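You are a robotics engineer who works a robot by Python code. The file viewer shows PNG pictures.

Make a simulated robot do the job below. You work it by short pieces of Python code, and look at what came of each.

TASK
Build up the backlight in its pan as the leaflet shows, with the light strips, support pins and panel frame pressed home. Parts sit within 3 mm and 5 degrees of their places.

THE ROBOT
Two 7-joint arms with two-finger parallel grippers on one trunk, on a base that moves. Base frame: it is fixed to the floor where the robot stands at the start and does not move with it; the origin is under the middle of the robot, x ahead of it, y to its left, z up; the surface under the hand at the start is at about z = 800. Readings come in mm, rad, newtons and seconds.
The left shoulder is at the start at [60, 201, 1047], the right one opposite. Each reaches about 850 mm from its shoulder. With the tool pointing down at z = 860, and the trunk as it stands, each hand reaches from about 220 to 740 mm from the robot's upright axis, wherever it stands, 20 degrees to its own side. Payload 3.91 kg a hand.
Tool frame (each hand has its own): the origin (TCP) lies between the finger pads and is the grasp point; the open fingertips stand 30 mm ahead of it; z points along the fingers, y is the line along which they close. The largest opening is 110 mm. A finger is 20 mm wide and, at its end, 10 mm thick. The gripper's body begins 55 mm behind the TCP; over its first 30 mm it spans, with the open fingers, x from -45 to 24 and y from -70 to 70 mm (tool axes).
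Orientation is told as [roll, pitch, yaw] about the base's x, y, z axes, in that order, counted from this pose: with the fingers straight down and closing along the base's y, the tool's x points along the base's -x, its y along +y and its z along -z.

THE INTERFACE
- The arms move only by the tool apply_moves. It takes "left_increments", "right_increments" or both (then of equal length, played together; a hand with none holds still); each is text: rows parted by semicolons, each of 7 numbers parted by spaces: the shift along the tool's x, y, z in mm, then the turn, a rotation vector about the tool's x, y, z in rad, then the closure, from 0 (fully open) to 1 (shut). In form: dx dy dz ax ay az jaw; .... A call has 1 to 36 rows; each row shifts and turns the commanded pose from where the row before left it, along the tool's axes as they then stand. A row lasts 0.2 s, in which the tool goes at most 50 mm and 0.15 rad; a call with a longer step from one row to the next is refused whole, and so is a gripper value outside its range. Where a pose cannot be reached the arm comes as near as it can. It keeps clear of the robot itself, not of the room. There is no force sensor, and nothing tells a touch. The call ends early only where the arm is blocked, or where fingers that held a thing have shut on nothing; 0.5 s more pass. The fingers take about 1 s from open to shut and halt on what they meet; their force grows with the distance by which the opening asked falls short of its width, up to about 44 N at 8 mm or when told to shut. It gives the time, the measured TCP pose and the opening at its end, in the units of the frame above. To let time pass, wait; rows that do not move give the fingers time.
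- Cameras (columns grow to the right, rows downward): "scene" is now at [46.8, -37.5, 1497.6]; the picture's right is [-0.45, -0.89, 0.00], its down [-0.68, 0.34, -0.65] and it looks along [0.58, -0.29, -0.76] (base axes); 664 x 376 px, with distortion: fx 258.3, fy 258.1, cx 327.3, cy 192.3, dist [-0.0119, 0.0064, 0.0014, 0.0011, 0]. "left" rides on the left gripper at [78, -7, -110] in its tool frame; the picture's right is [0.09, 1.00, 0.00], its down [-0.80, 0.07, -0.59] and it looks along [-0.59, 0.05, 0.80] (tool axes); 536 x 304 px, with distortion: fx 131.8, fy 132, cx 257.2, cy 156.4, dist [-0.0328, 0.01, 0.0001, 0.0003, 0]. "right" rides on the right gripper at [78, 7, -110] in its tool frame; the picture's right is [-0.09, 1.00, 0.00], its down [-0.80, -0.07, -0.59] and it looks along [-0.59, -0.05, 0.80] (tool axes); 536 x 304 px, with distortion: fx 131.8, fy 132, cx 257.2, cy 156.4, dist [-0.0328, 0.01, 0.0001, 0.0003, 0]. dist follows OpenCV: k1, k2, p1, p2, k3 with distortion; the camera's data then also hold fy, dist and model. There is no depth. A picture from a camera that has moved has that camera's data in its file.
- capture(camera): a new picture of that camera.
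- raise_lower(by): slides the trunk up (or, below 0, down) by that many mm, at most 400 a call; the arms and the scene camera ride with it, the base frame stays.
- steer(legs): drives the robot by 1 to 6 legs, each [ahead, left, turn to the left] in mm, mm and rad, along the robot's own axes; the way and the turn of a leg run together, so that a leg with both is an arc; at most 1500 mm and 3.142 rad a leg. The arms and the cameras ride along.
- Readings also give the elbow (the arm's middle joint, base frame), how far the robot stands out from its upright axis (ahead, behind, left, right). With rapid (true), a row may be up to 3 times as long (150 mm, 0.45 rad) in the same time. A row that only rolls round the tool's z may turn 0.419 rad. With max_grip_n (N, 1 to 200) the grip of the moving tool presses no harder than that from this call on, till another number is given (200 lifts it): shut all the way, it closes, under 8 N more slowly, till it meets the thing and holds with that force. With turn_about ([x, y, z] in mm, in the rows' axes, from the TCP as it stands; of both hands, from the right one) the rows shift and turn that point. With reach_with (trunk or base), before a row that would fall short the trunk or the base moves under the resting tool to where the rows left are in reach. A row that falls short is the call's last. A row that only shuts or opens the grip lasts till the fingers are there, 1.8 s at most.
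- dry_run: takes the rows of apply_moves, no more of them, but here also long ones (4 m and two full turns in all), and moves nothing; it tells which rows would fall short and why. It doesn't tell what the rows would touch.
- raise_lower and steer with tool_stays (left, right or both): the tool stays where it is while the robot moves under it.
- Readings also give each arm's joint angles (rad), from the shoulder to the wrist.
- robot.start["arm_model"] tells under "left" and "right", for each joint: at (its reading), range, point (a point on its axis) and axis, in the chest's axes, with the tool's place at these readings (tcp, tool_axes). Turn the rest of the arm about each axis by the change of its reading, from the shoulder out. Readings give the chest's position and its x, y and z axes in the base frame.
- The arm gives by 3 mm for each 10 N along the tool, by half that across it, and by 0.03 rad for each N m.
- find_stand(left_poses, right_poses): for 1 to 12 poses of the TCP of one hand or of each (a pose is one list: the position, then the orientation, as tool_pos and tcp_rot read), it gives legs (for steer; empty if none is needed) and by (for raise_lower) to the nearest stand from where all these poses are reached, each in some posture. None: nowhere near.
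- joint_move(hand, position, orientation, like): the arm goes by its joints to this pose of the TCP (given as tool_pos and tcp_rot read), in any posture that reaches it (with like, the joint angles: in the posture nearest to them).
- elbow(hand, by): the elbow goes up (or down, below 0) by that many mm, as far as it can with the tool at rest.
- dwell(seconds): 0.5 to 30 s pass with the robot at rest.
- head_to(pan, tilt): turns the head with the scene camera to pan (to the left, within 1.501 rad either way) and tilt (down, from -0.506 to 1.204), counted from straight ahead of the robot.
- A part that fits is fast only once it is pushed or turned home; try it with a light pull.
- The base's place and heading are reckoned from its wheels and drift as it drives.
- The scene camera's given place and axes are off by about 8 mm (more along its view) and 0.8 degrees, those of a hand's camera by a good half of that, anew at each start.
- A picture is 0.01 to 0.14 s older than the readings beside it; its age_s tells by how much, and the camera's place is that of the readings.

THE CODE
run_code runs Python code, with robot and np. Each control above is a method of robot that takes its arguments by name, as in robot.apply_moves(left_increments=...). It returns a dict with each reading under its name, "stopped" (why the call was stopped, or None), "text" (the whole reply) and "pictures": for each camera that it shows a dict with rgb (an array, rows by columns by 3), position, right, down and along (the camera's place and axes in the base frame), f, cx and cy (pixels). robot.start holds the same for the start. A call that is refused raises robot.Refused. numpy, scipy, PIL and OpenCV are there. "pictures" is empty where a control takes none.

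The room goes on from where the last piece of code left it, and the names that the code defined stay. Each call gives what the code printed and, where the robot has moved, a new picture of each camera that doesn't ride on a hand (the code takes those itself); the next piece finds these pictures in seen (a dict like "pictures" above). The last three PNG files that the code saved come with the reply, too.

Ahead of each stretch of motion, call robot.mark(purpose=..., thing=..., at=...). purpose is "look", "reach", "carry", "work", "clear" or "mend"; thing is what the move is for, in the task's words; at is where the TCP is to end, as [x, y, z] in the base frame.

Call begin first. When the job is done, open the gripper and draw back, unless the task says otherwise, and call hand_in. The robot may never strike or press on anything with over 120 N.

Request:
begin()

```text
The code runs in /workdir/runs/start0.
time: 0.0
left_tool_pos: [419.9, 338.8, 1137.8]
left_tcp_rot: [0.001, 0.003, -0.001]
left_width: 109.9
left_joint angles: [0.051, 0.145, -0.03, 1.454, -0.346, 1.517, -0.066]
left_elbow: [108.6, 318.4, 1360.7]
right_tool_pos: [334.5, -293.1, 1204.0]
right_tcp_rot: [0.0, 0.003, 0.0]
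right_width: 109.8
right_joint angles: [0.276, -0.108, 0.363, 1.557, -0.312, 1.71, 0.044]
right_elbow: [25.5, -309.6, 1368.3]
trunk travel left (down, up): [-491.0, 99.0]
robot x, y, heading: [2.2, 0.5, 0.007]
stands out: [466.0, 287.0, 409.0, 367.0]
chest position: [1.9, -0.9, 1046.1]
chest axes: [[1.0, 0.0, -0.0011], [0.0, 1.0, -0.0001], [0.0011, 0.0001, 1.0]]
head pan, tilt: [-0.464, 0.867]
at 0 s; pictures: scene
```

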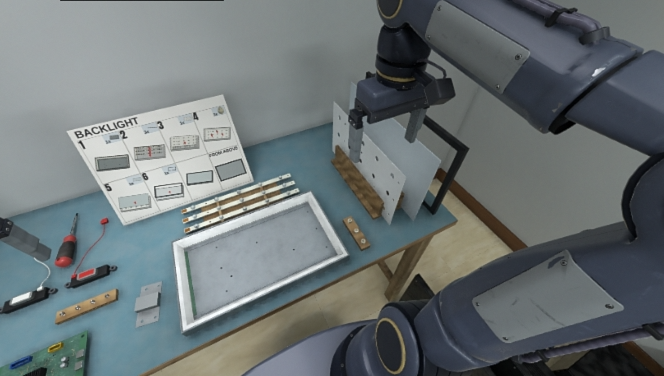

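```python
from PIL import Image
import cv2, json
print(robot.start.keys())
print(robot.start['text'])
print(robot.start['arm_model'])
P={}
for c in ['scene','left','right']:
    r=robot.capture(camera=c)
    p=r['pictures'][c]; P[c]=p
    print(c,{k:v for k,v in p.items() if k!='rgb'})
    im=Image.fromarray(p['rgb']); im=im.resize((im.width*3,im.height*3),Image.LANCZOS); im.save(c+'.png')
```

```text
dict_keys(['stopped', 'text', 'time', 'left_tool_pos', 'left_tcp_rot', 'left_width', 'left_joint angles', 'left_elbow', 'right_tool_pos', 'right_tcp_rot', 'right_width', 'right_joint angles', 'right_elbow', 'trunk travel left (down, up)', 'robot x, y, heading', 'stands out', 'chest position', 'chest axes', 'head pan, tilt', 'pictures', 'arm_model'])
time: 0.0
left_tool_pos: [419.9, 338.8, 1137.8]
left_tcp_rot: [0.001, 0.003, -0.001]
left_width: 109.9
left_joint angles: [0.051, 0.145, -0.03, 1.454, -0.346, 1.517, -0.066]
left_elbow: [108.6, 318.4, 1360.7]
right_tool_pos: [334.5, -293.1, 1204.0]
right_tcp_rot: [0.0, 0.003, 0.0]
right_width: 109.8
right_joint angles: [0.276, -0.108, 0.363, 1.557, -0.312, 1.71, 0.044]
right_elbow: [25.5, -309.6, 1368.3]
trunk travel left (down, up): [-491.0, 99.0]
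robot x, y, heading: [2.2, 0.5, 0.007]
stands out: [466.0, 287.0, 409.0, 367.0]
chest position: [1.9, -0.9, 1046.1]
chest axes: [[1.0, 0.0, -0.0011], [0.0, 1.0, -0.0001], [0.0011, 0.0001, 1.0]]
head pan, tilt: [-0.464, 0.867]
{'left': {'at': [0.05009, 0.14416, -0.02985, 1.45456, -0.34505, 1.51721, -0.06562], 'range': [[-2.25147, 2.25147], [-1.46608, 2.05949], [-2.56563, 2.56563], [0.03491, 2.6529], [-2.86234, 2.86234], [-2.00713, 2.00713], [-3.00197, 3.00197]], 'point': [[59.0, 146.1, -150.9], [58.8, 201.3, 0.3], [73.3, 236.4, 94.3], [107.0, 318.3, 313.8], [206.5, 324.8, 308.5], [417.9, 338.7, 297.4], [418.0, 338.7, 227.4]], 'axis': [[-0.0011, 0.3428, 0.9394], [-0.0497, 0.9382, -0.3425], [-0.1424, -0.346, -0.9274], [-0.0793, 0.9379, -0.3378], [-0.9965, -0.0653, 0.0524], [-0.0654, 0.9979, 0.0001], [-0.0012, -0.0001, 1.0]], 'slides': [False, False, False, False, False, False, False], 'tcp': [418.1, 338.7, 92.4], 'tool_axes': [[-1.0, 0.0001, -0.0012], [0.0001, 1.0, 0.0001], [0.0012, 0.0001, -1.0]]}, 'right': {'at': [0.27576, -0.10838, 0.36216, 1.55666, -0.31294, 1.7099, 0.04433], 'range': [[-2.25147, 2.25147], [-1.46608, 2.05949], [-2.56563, 2.56563], [0.03491, 2.6529], [-2.86234, 2.86234], [-2.00713, 2.00713], [-3.00197, 3.00197]], 'point': [[59.0, -146.3, -150.9], [58.8, -201.5, 0.3], [48.2, -233.3, 96.0], [23.3, -307.4, 319.3], [122.0, -303.0, 333.2], [331.9, -293.8, 362.9], [332.0, -293.8, 292.9]], 'axis': [[0.0011, 0.343, -0.9394], [0.2719, 0.9039, 0.3303], [-0.1052, -0.3133, 0.9438], [-0.0847, 0.9485, 0.3054], [0.9893, 0.0434, 0.1397], [-0.0439, 0.999, 0.0006], [0.0011, 0.0006, -1.0]], 'slides': [False, False, False, False, False, False, False], 'tcp': [332.1, -293.7, 157.9], 'tool_axes': [[-1.0, 0.0005, -0.0011], [0.0005, 1.0, 0.0006], [0.0011, 0.0006, -1.0]]}}
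scene {'position': array([  46.8,  -37.5, 1497.6]), 'right': array([-4.482e-01, -8.940e-01,  6.000e-04]), 'down': array([-0.6822,  0.3416, -0.6465]), 'along': array([ 0.5777, -0.2901, -0.763 ]), 'f': 258.3, 'cx': 327.3, 'cy': 192.3, 'fy': 258.1, 'dist': array([-0.0119,  0.0064,  0.0014,  0.0011,  0.    ]), 'model': 'radial', 'age_s': 0.106}
left {'position': array([ 344.1,  330.7, 1248.4]), 'right': array([-0.0881,  0.9961,  0.    ]), 'down': array([0.8007, 0.0709, 0.5948]), 'along': array([ 0.5925,  0.0524, -0.8039]), 'f': 131.8, 'cx': 257.2, 'cy': 156.4, 'fy': 132.0, 'dist': array([-0.0328,  0.01  ,  0.0001,  0.0003,  0.    ]), 'model': 'radial', 'age_s': 0.089}
right {'position': array([ 256.5, -287.2, 1312.8]), 'right': array([8.800e-02, 9.961e-01, 1.000e-04]), 'down': array([ 0.801 , -0.0709,  0.5944]), 'along': array([ 0.5921, -0.0522, -0.8042]), 'f': 131.8, 'cx': 257.2, 'cy': 156.4, 'fy': 132.0, 'dist': array([-0.0328,  0.01  ,  0.0001,  0.0003,  0.    ]), 'model': 'radial', 'age_s': 0.106}
at 0 s; pictures: scene.png, left.png, right.png
```

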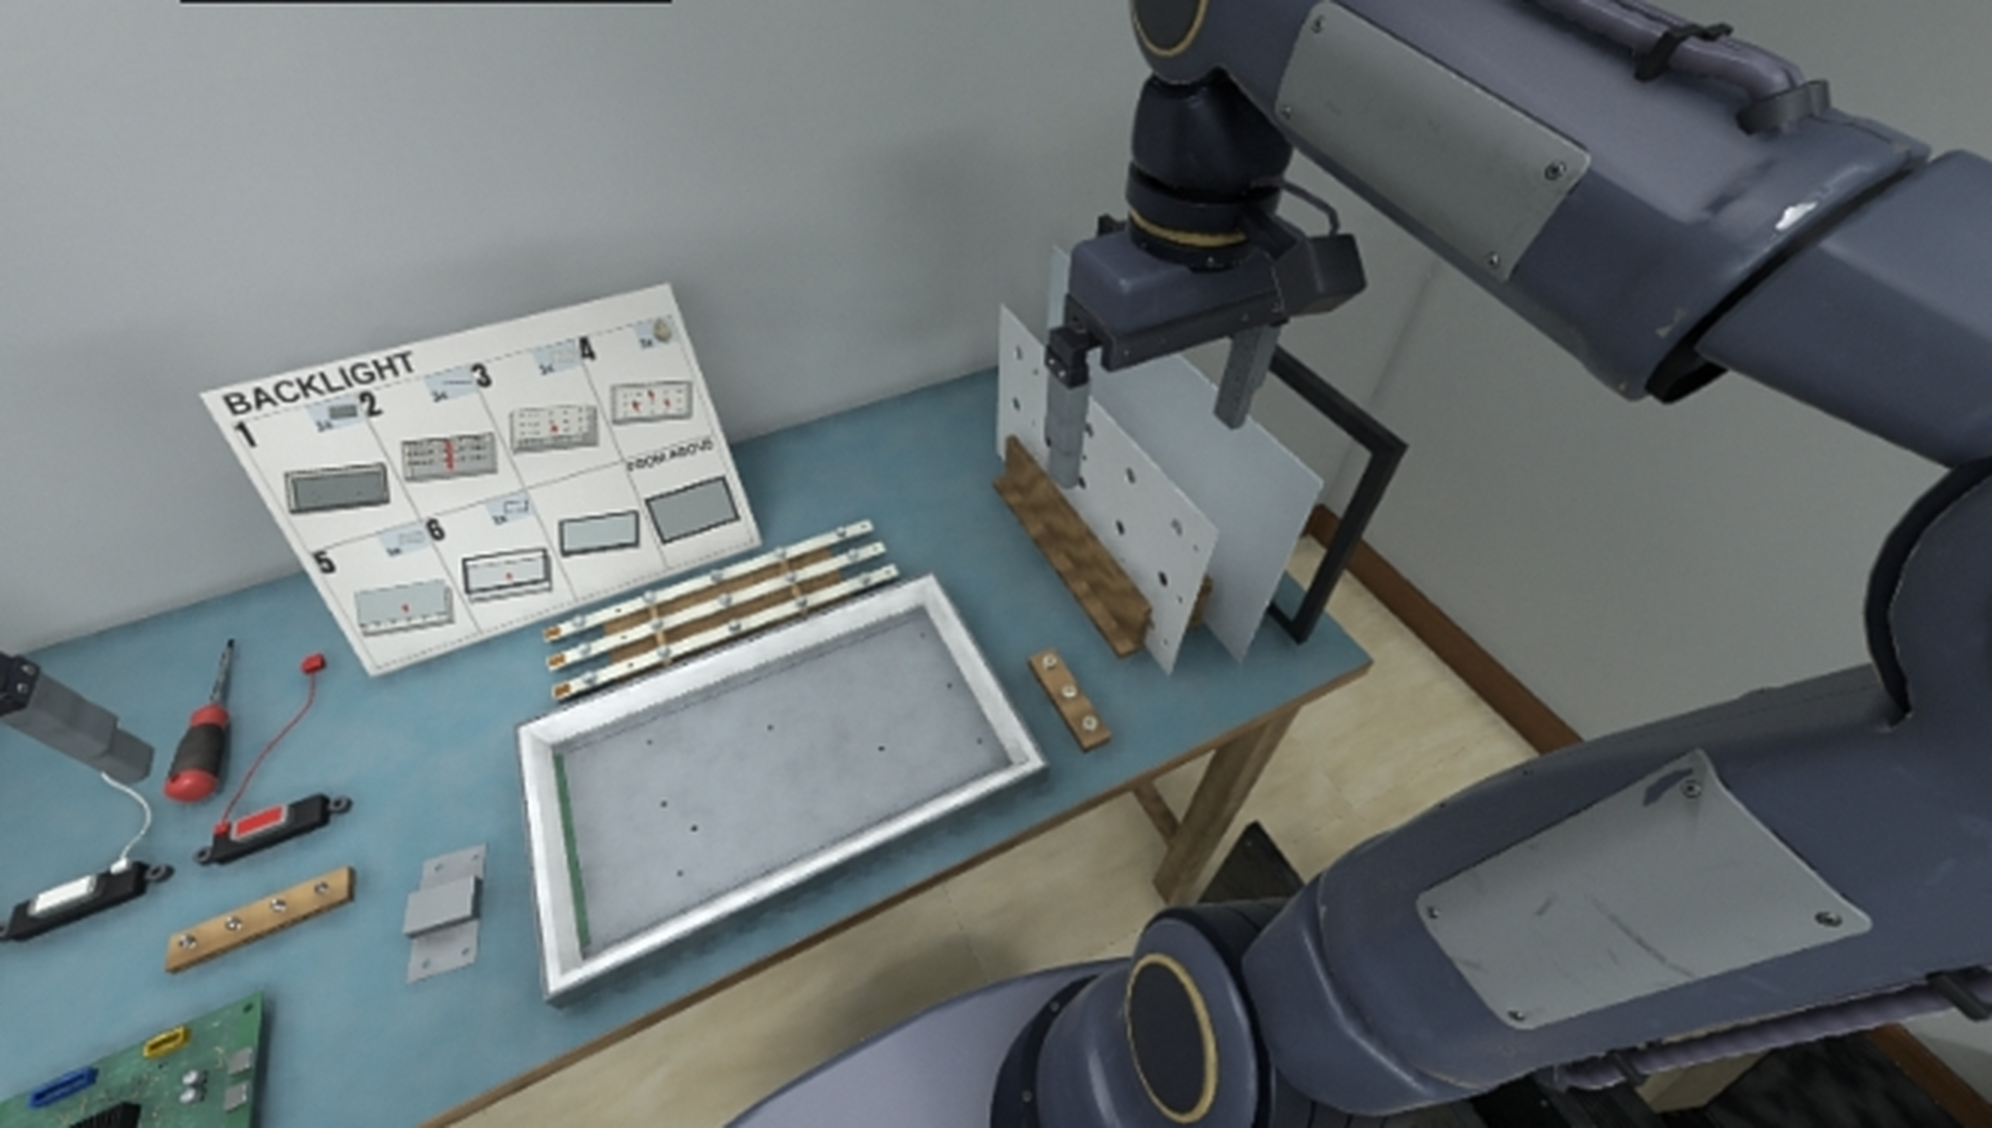

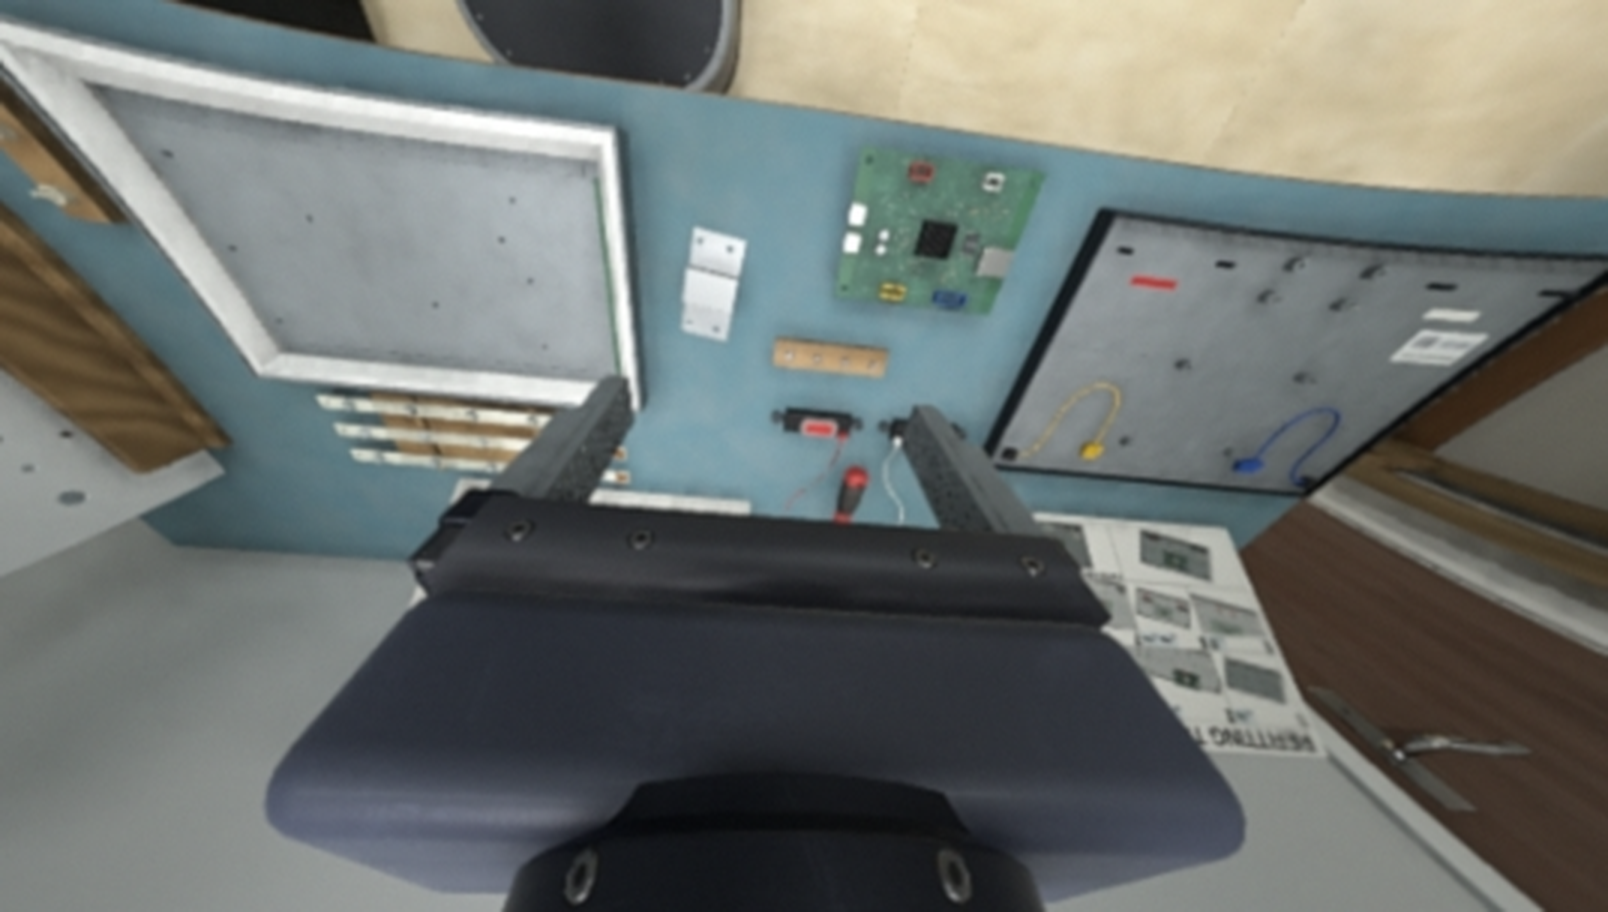

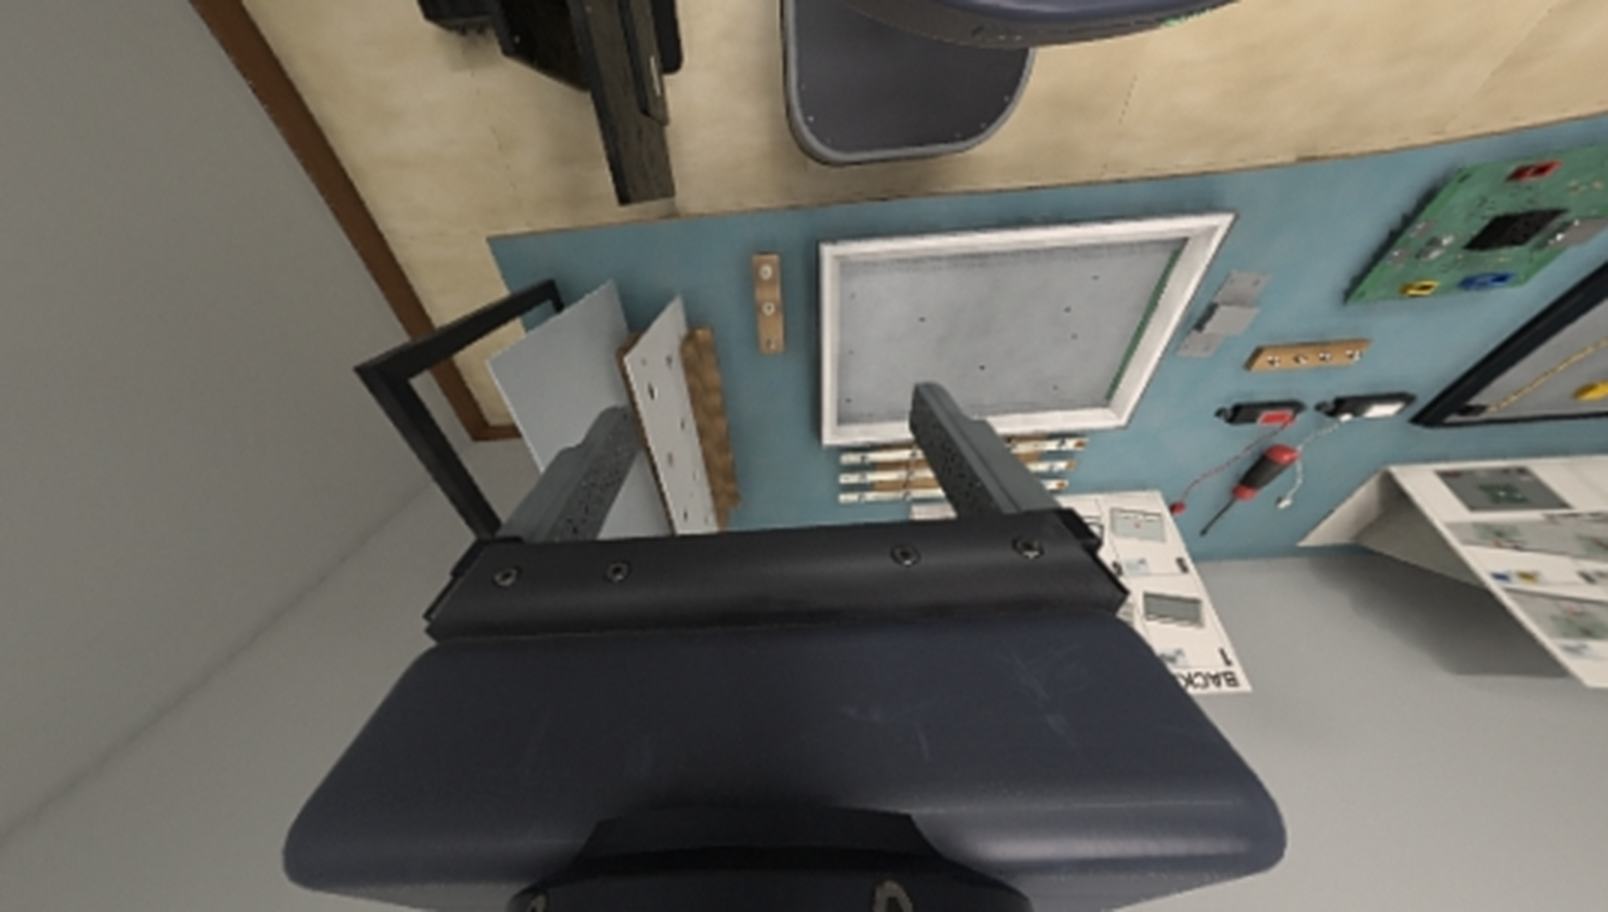

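```python
def avgcap(c,n=6):
    ps=[robot.capture(camera=c)['pictures'][c] for i in range(n)]
    p=dict(ps[-1]); p['rgb']=np.clip(np.mean([q['rgb'].astype(float) for q in ps],0)+.5,0,255).astype(np.uint8)
    print('noise',np.std(ps[0]['rgb'].astype(float)-ps[-1]['rgb']))
    return p
def crop(p,x0,y0,x1,y1,s,name,res=Image.BICUBIC):
    im=Image.fromarray(p['rgb']).crop((x0,y0,x1,y1)); im=im.resize((im.width*s,im.height*s),res); im.save(name)
S0=avgcap('scene')
crop(S0,60,85,265,230,9,'a.png')
crop(S0,165,165,375,340,8,'b.png')
crop(S0,320,60,480,260,6,'c.png')
```

```text
noise 1.0994688500154826
at 0 s; pictures: a.png, b.png, c.png
```

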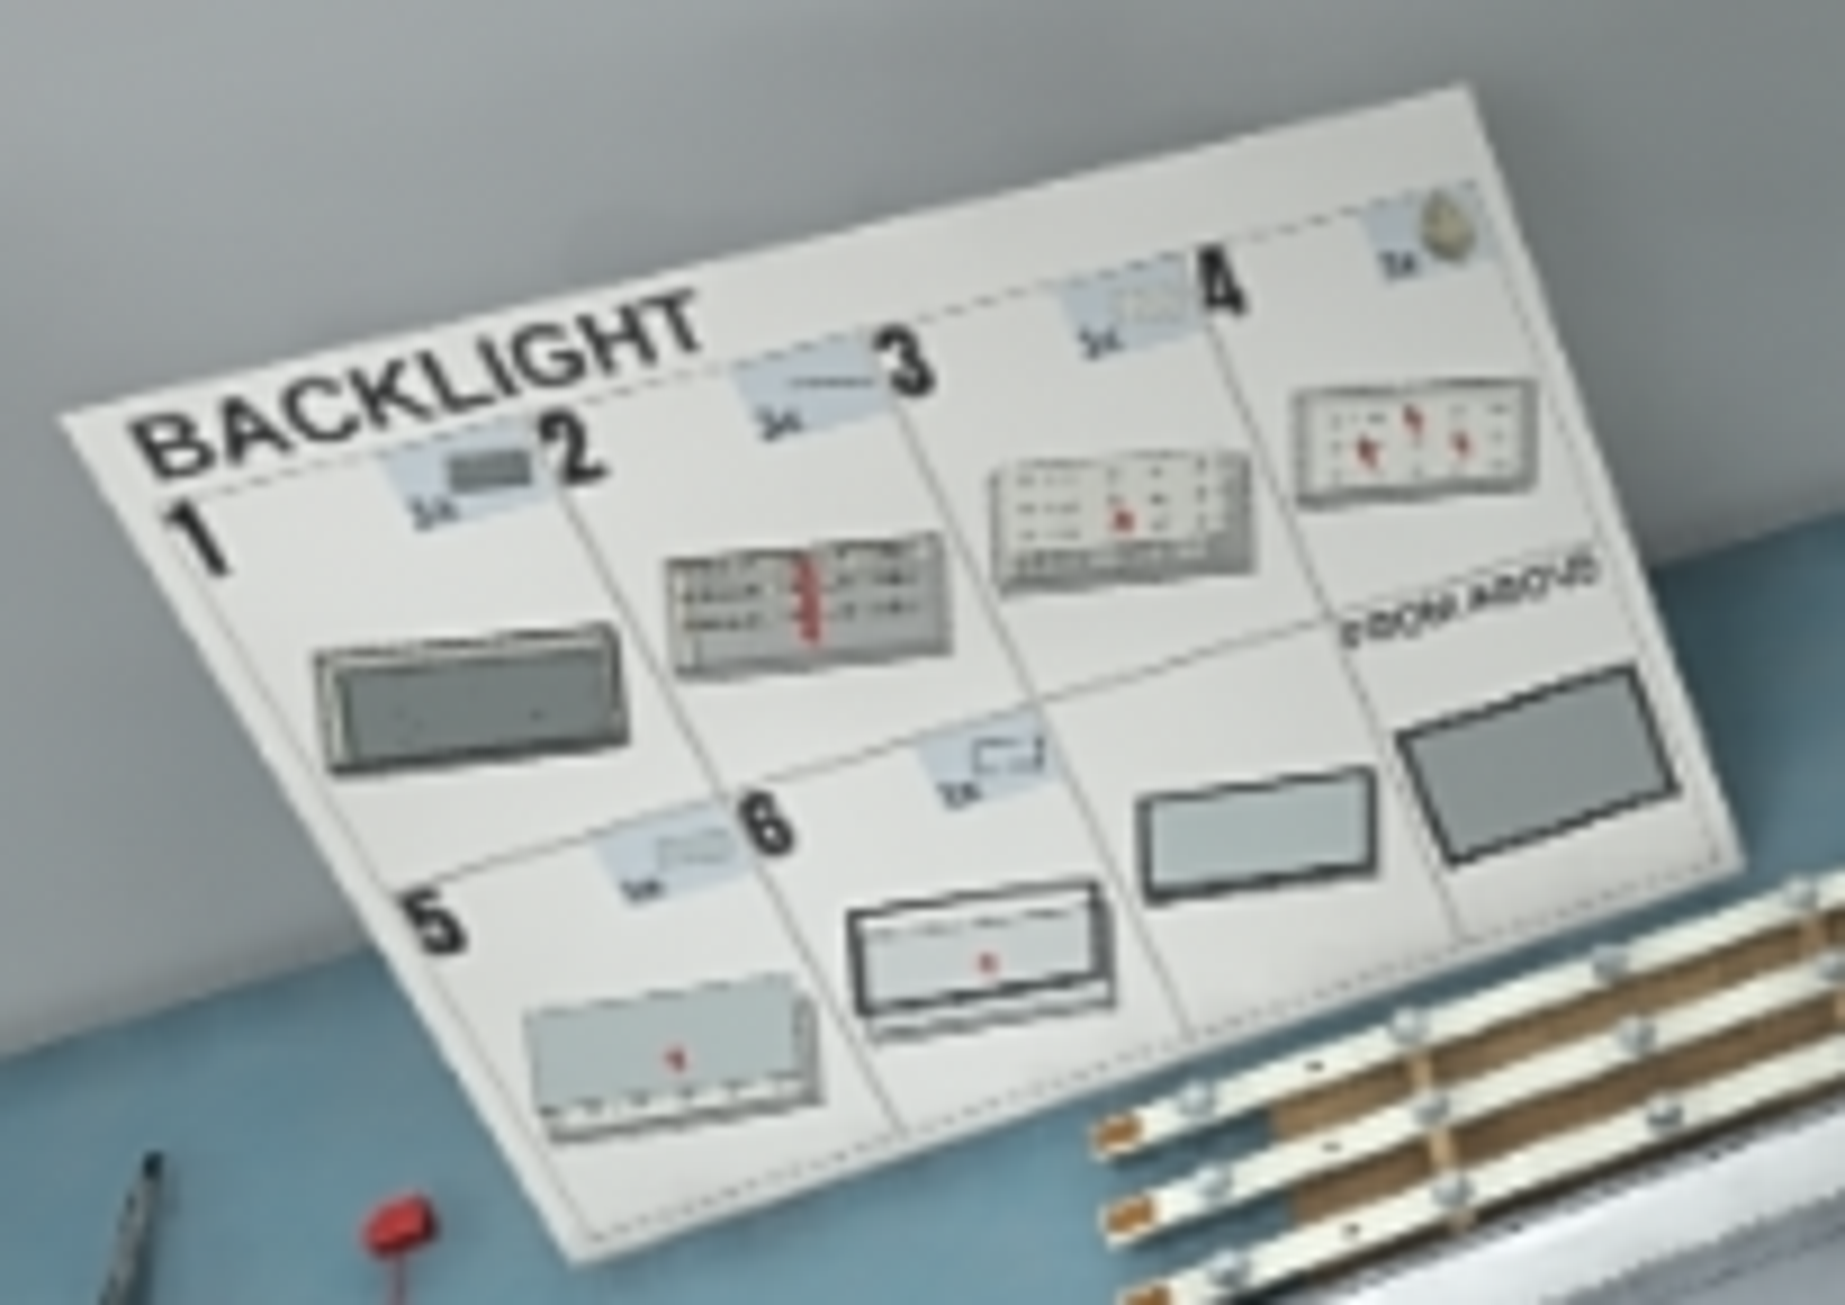

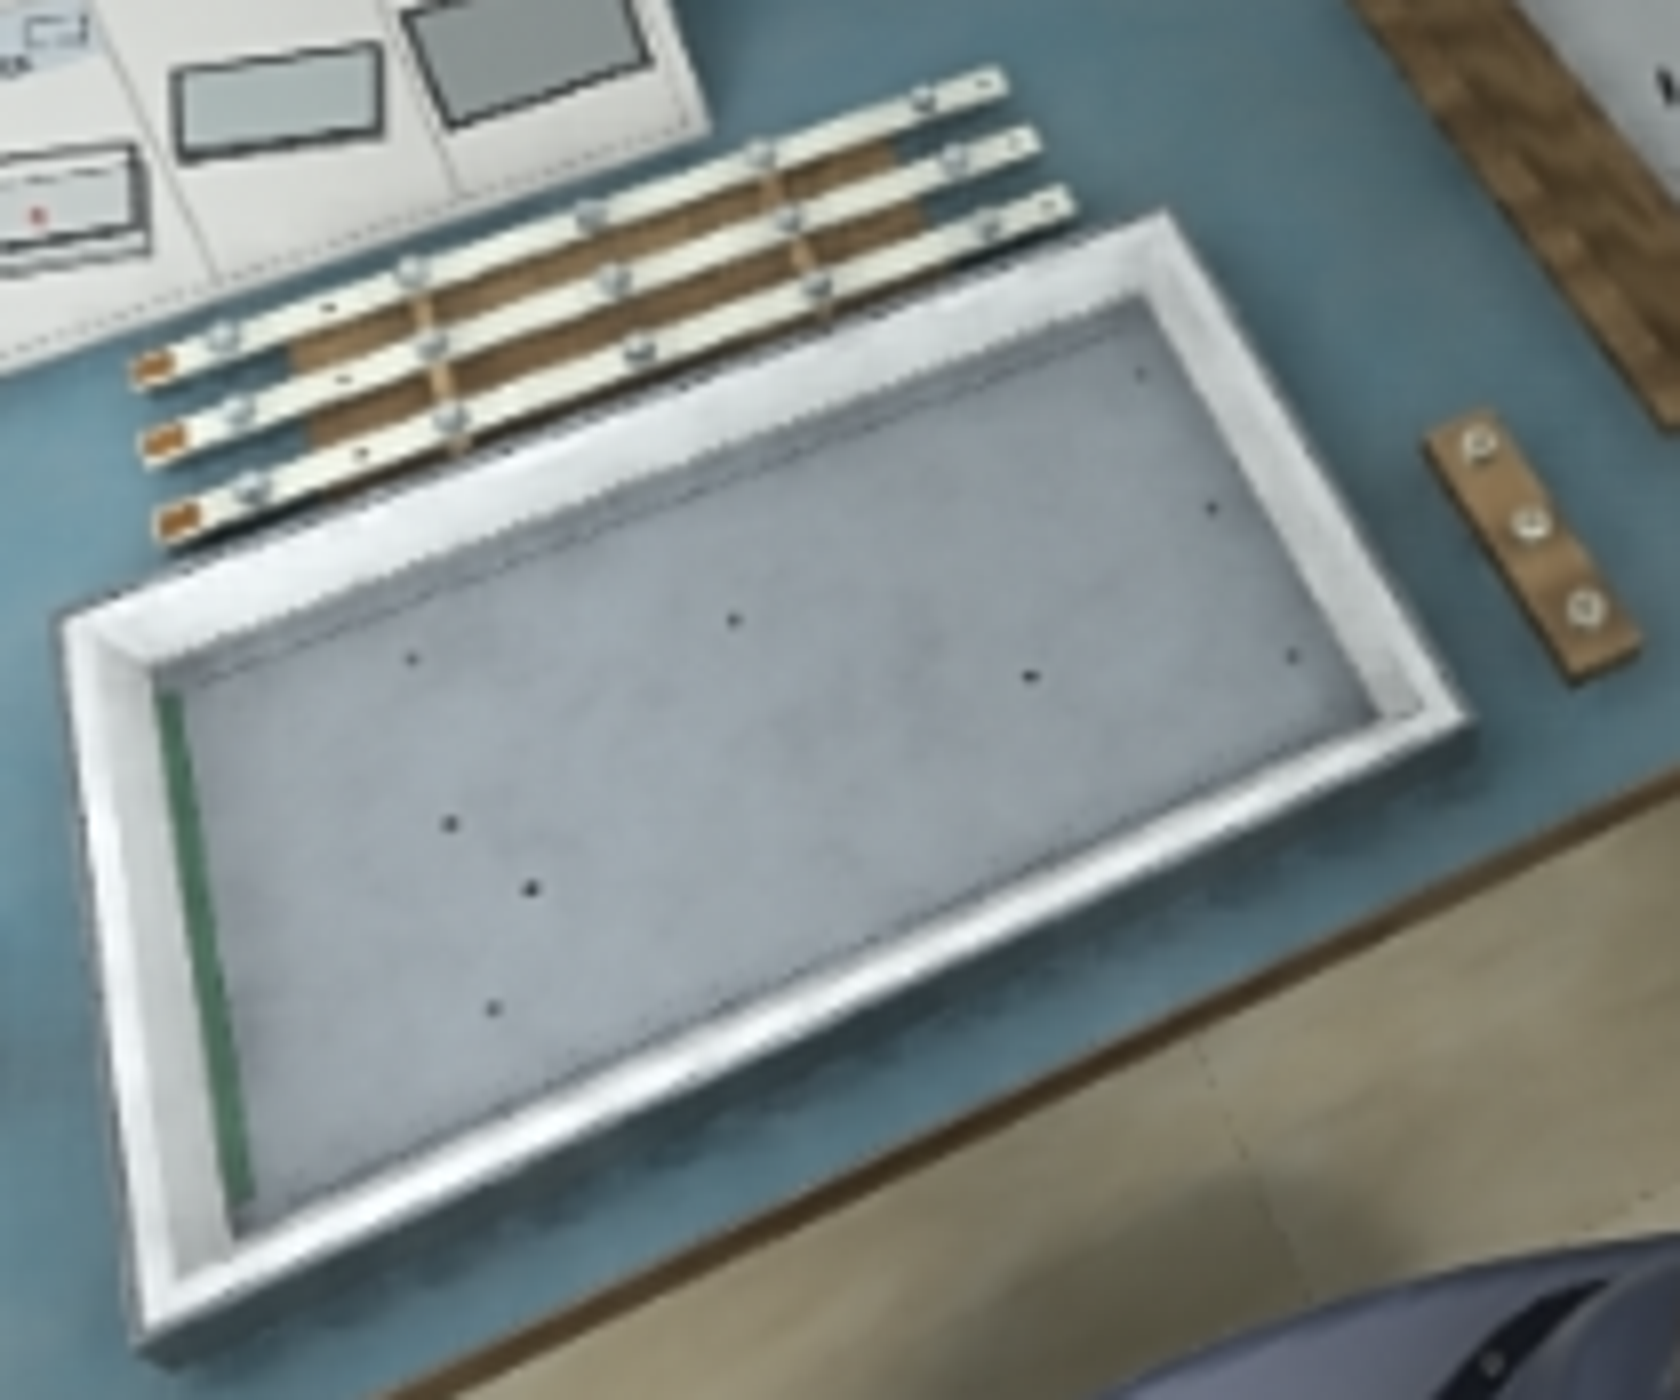

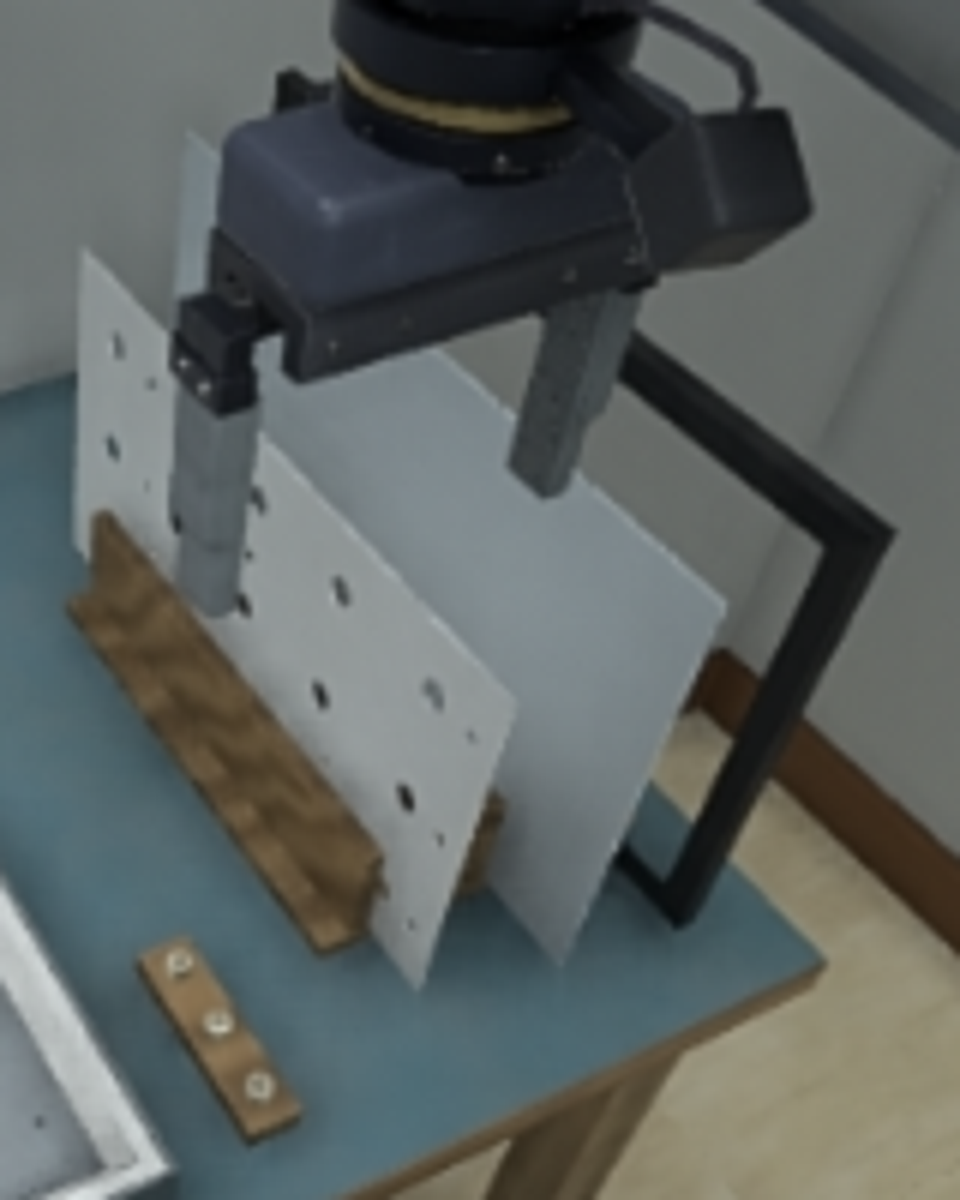

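```python
from scipy.spatial.transform import Rotation as Rot
from scipy.optimize import least_squares
from PIL import ImageDraw
np.set_printoptions(precision=2,suppress=True,linewidth=160)
def Kof(p): return np.array([[p['f'],0,p['cx']],[0,p['fy'],p['cy']],[0,0,1.]])
def Rof(p):
    R=np.array([p['right'],p['down'],p['along']]).T
    u,s,v=np.linalg.svd(R); return u@v
def ray(p,uv):
    uv=np.array(uv,float).reshape(-1,1,2)
    n=cv2.undistortPointsIter(uv,Kof(p),np.array(p['dist']),None,None,(3,100,1e-9)).reshape(-1,2)
    d=np.c_[n,np.ones(len(n))]@Rof(p).T
    d/=np.linalg.norm(d,axis=1)[:,None]
    return d[0] if len(d)==1 else d
def proj(p,X):
    X=np.array(X,float); one=X.ndim==1; X=X.reshape(-1,3)
    c=(X-p['position'])@Rof(p)
    x=c[:,0]/c[:,2]; y=c[:,1]/c[:,2]; r2=x*x+y*y
    k1,k2,p1,p2,k3=p['dist']; f=1+k1*r2+k2*r2*r2+k3*r2**3
    xd=x*f+2*p1*x*y+p2*(r2+2*x*x); yd=y*f+p1*(r2+2*y*y)+2*p2*x*y
    o=np.c_[p['f']*xd+p['cx'],p['fy']*yd+p['cy']]
    o[c[:,2]<1]=-1e4
    return o[0] if one else o
def onz(p,uv,z):
    d=ray(p,uv); o=np.array(p['position'])
    if d.ndim==1: return o+d*(z-o[2])/d[2]
    return o+d*((z-o[2])/d[:,2])[:,None]
def onplane(p,uv,p0,n):
    d=ray(p,uv); o=np.array(p['position']); n=np.array(n,float)
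    t=((np.array(p0)-o)@n)/(d@n)
    return o+d*(t if d.ndim==1 else t[:,None])
def tri(obs):
    A=np.zeros((3,3)); b=np.zeros(3)
    for p,uv in obs:
        d=ray(p,uv); M=np.eye(3)-np.outer(d,d); A+=M; b+=M@p['position']
    X=np.linalg.solve(A,b)
    return X,[np.round(proj(p,X)-uv,1) for p,uv in obs]
def ortho(p,z,x0,x1,y0,y1,s=2,name=None,grid=50):
    # top view: up=+x, right=-y
    H=int((x1-x0)*s); W=int((y1-y0)*s)
    xs=x1-(np.arange(H)+.5)/s; ys=y1-(np.arange(W)+.5)/s
    X,Y=np.meshgrid(xs,ys,indexing='ij')
    uv=proj(p,np.c_[X.ravel(),Y.ravel(),np.full(X.size,z)]).reshape(H,W,2).astype(np.float32)
    o=cv2.remap(p['rgb'],uv[...,0],uv[...,1],cv2.INTER_CUBIC)
    im=Image.fromarray(o)
    if grid:
        d=ImageDraw.Draw(im)
        for x in range(int(np.ceil(x0/grid))*grid,int(x1)+1,grid):
            d.text((2,(x1-x)*s),str(x),fill=(255,255,0))
            for y in range(int(np.ceil(y0/grid))*grid,int(y1)+1,grid):
                u,v=(y1-y)*s,(x1-x)*s
                d.line([u-4,v,u+4,v],fill=(255,0,0)); d.line([u,v-4,u,v+4],fill=(255,0,0))
        for y in range(int(np.ceil(y0/grid))*grid,int(y1)+1,grid): d.text(((y1-y)*s,2),str(y),fill=(255,255,0))
    if name: im.save(name)
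    return im
L0=avgcap('left'); R0=avgcap('right')
crop(R0,110,60,420,190,6,'a.png')
crop(L0,0,0,230,190,6,'b.png')
ortho(S0,800,200,850,-650,350,1.6,'c.png')
```

```text
noise 2.5504133296006732
noise 2.198898591603647
at 0 s; pictures: a.png, b.png, c.png
```

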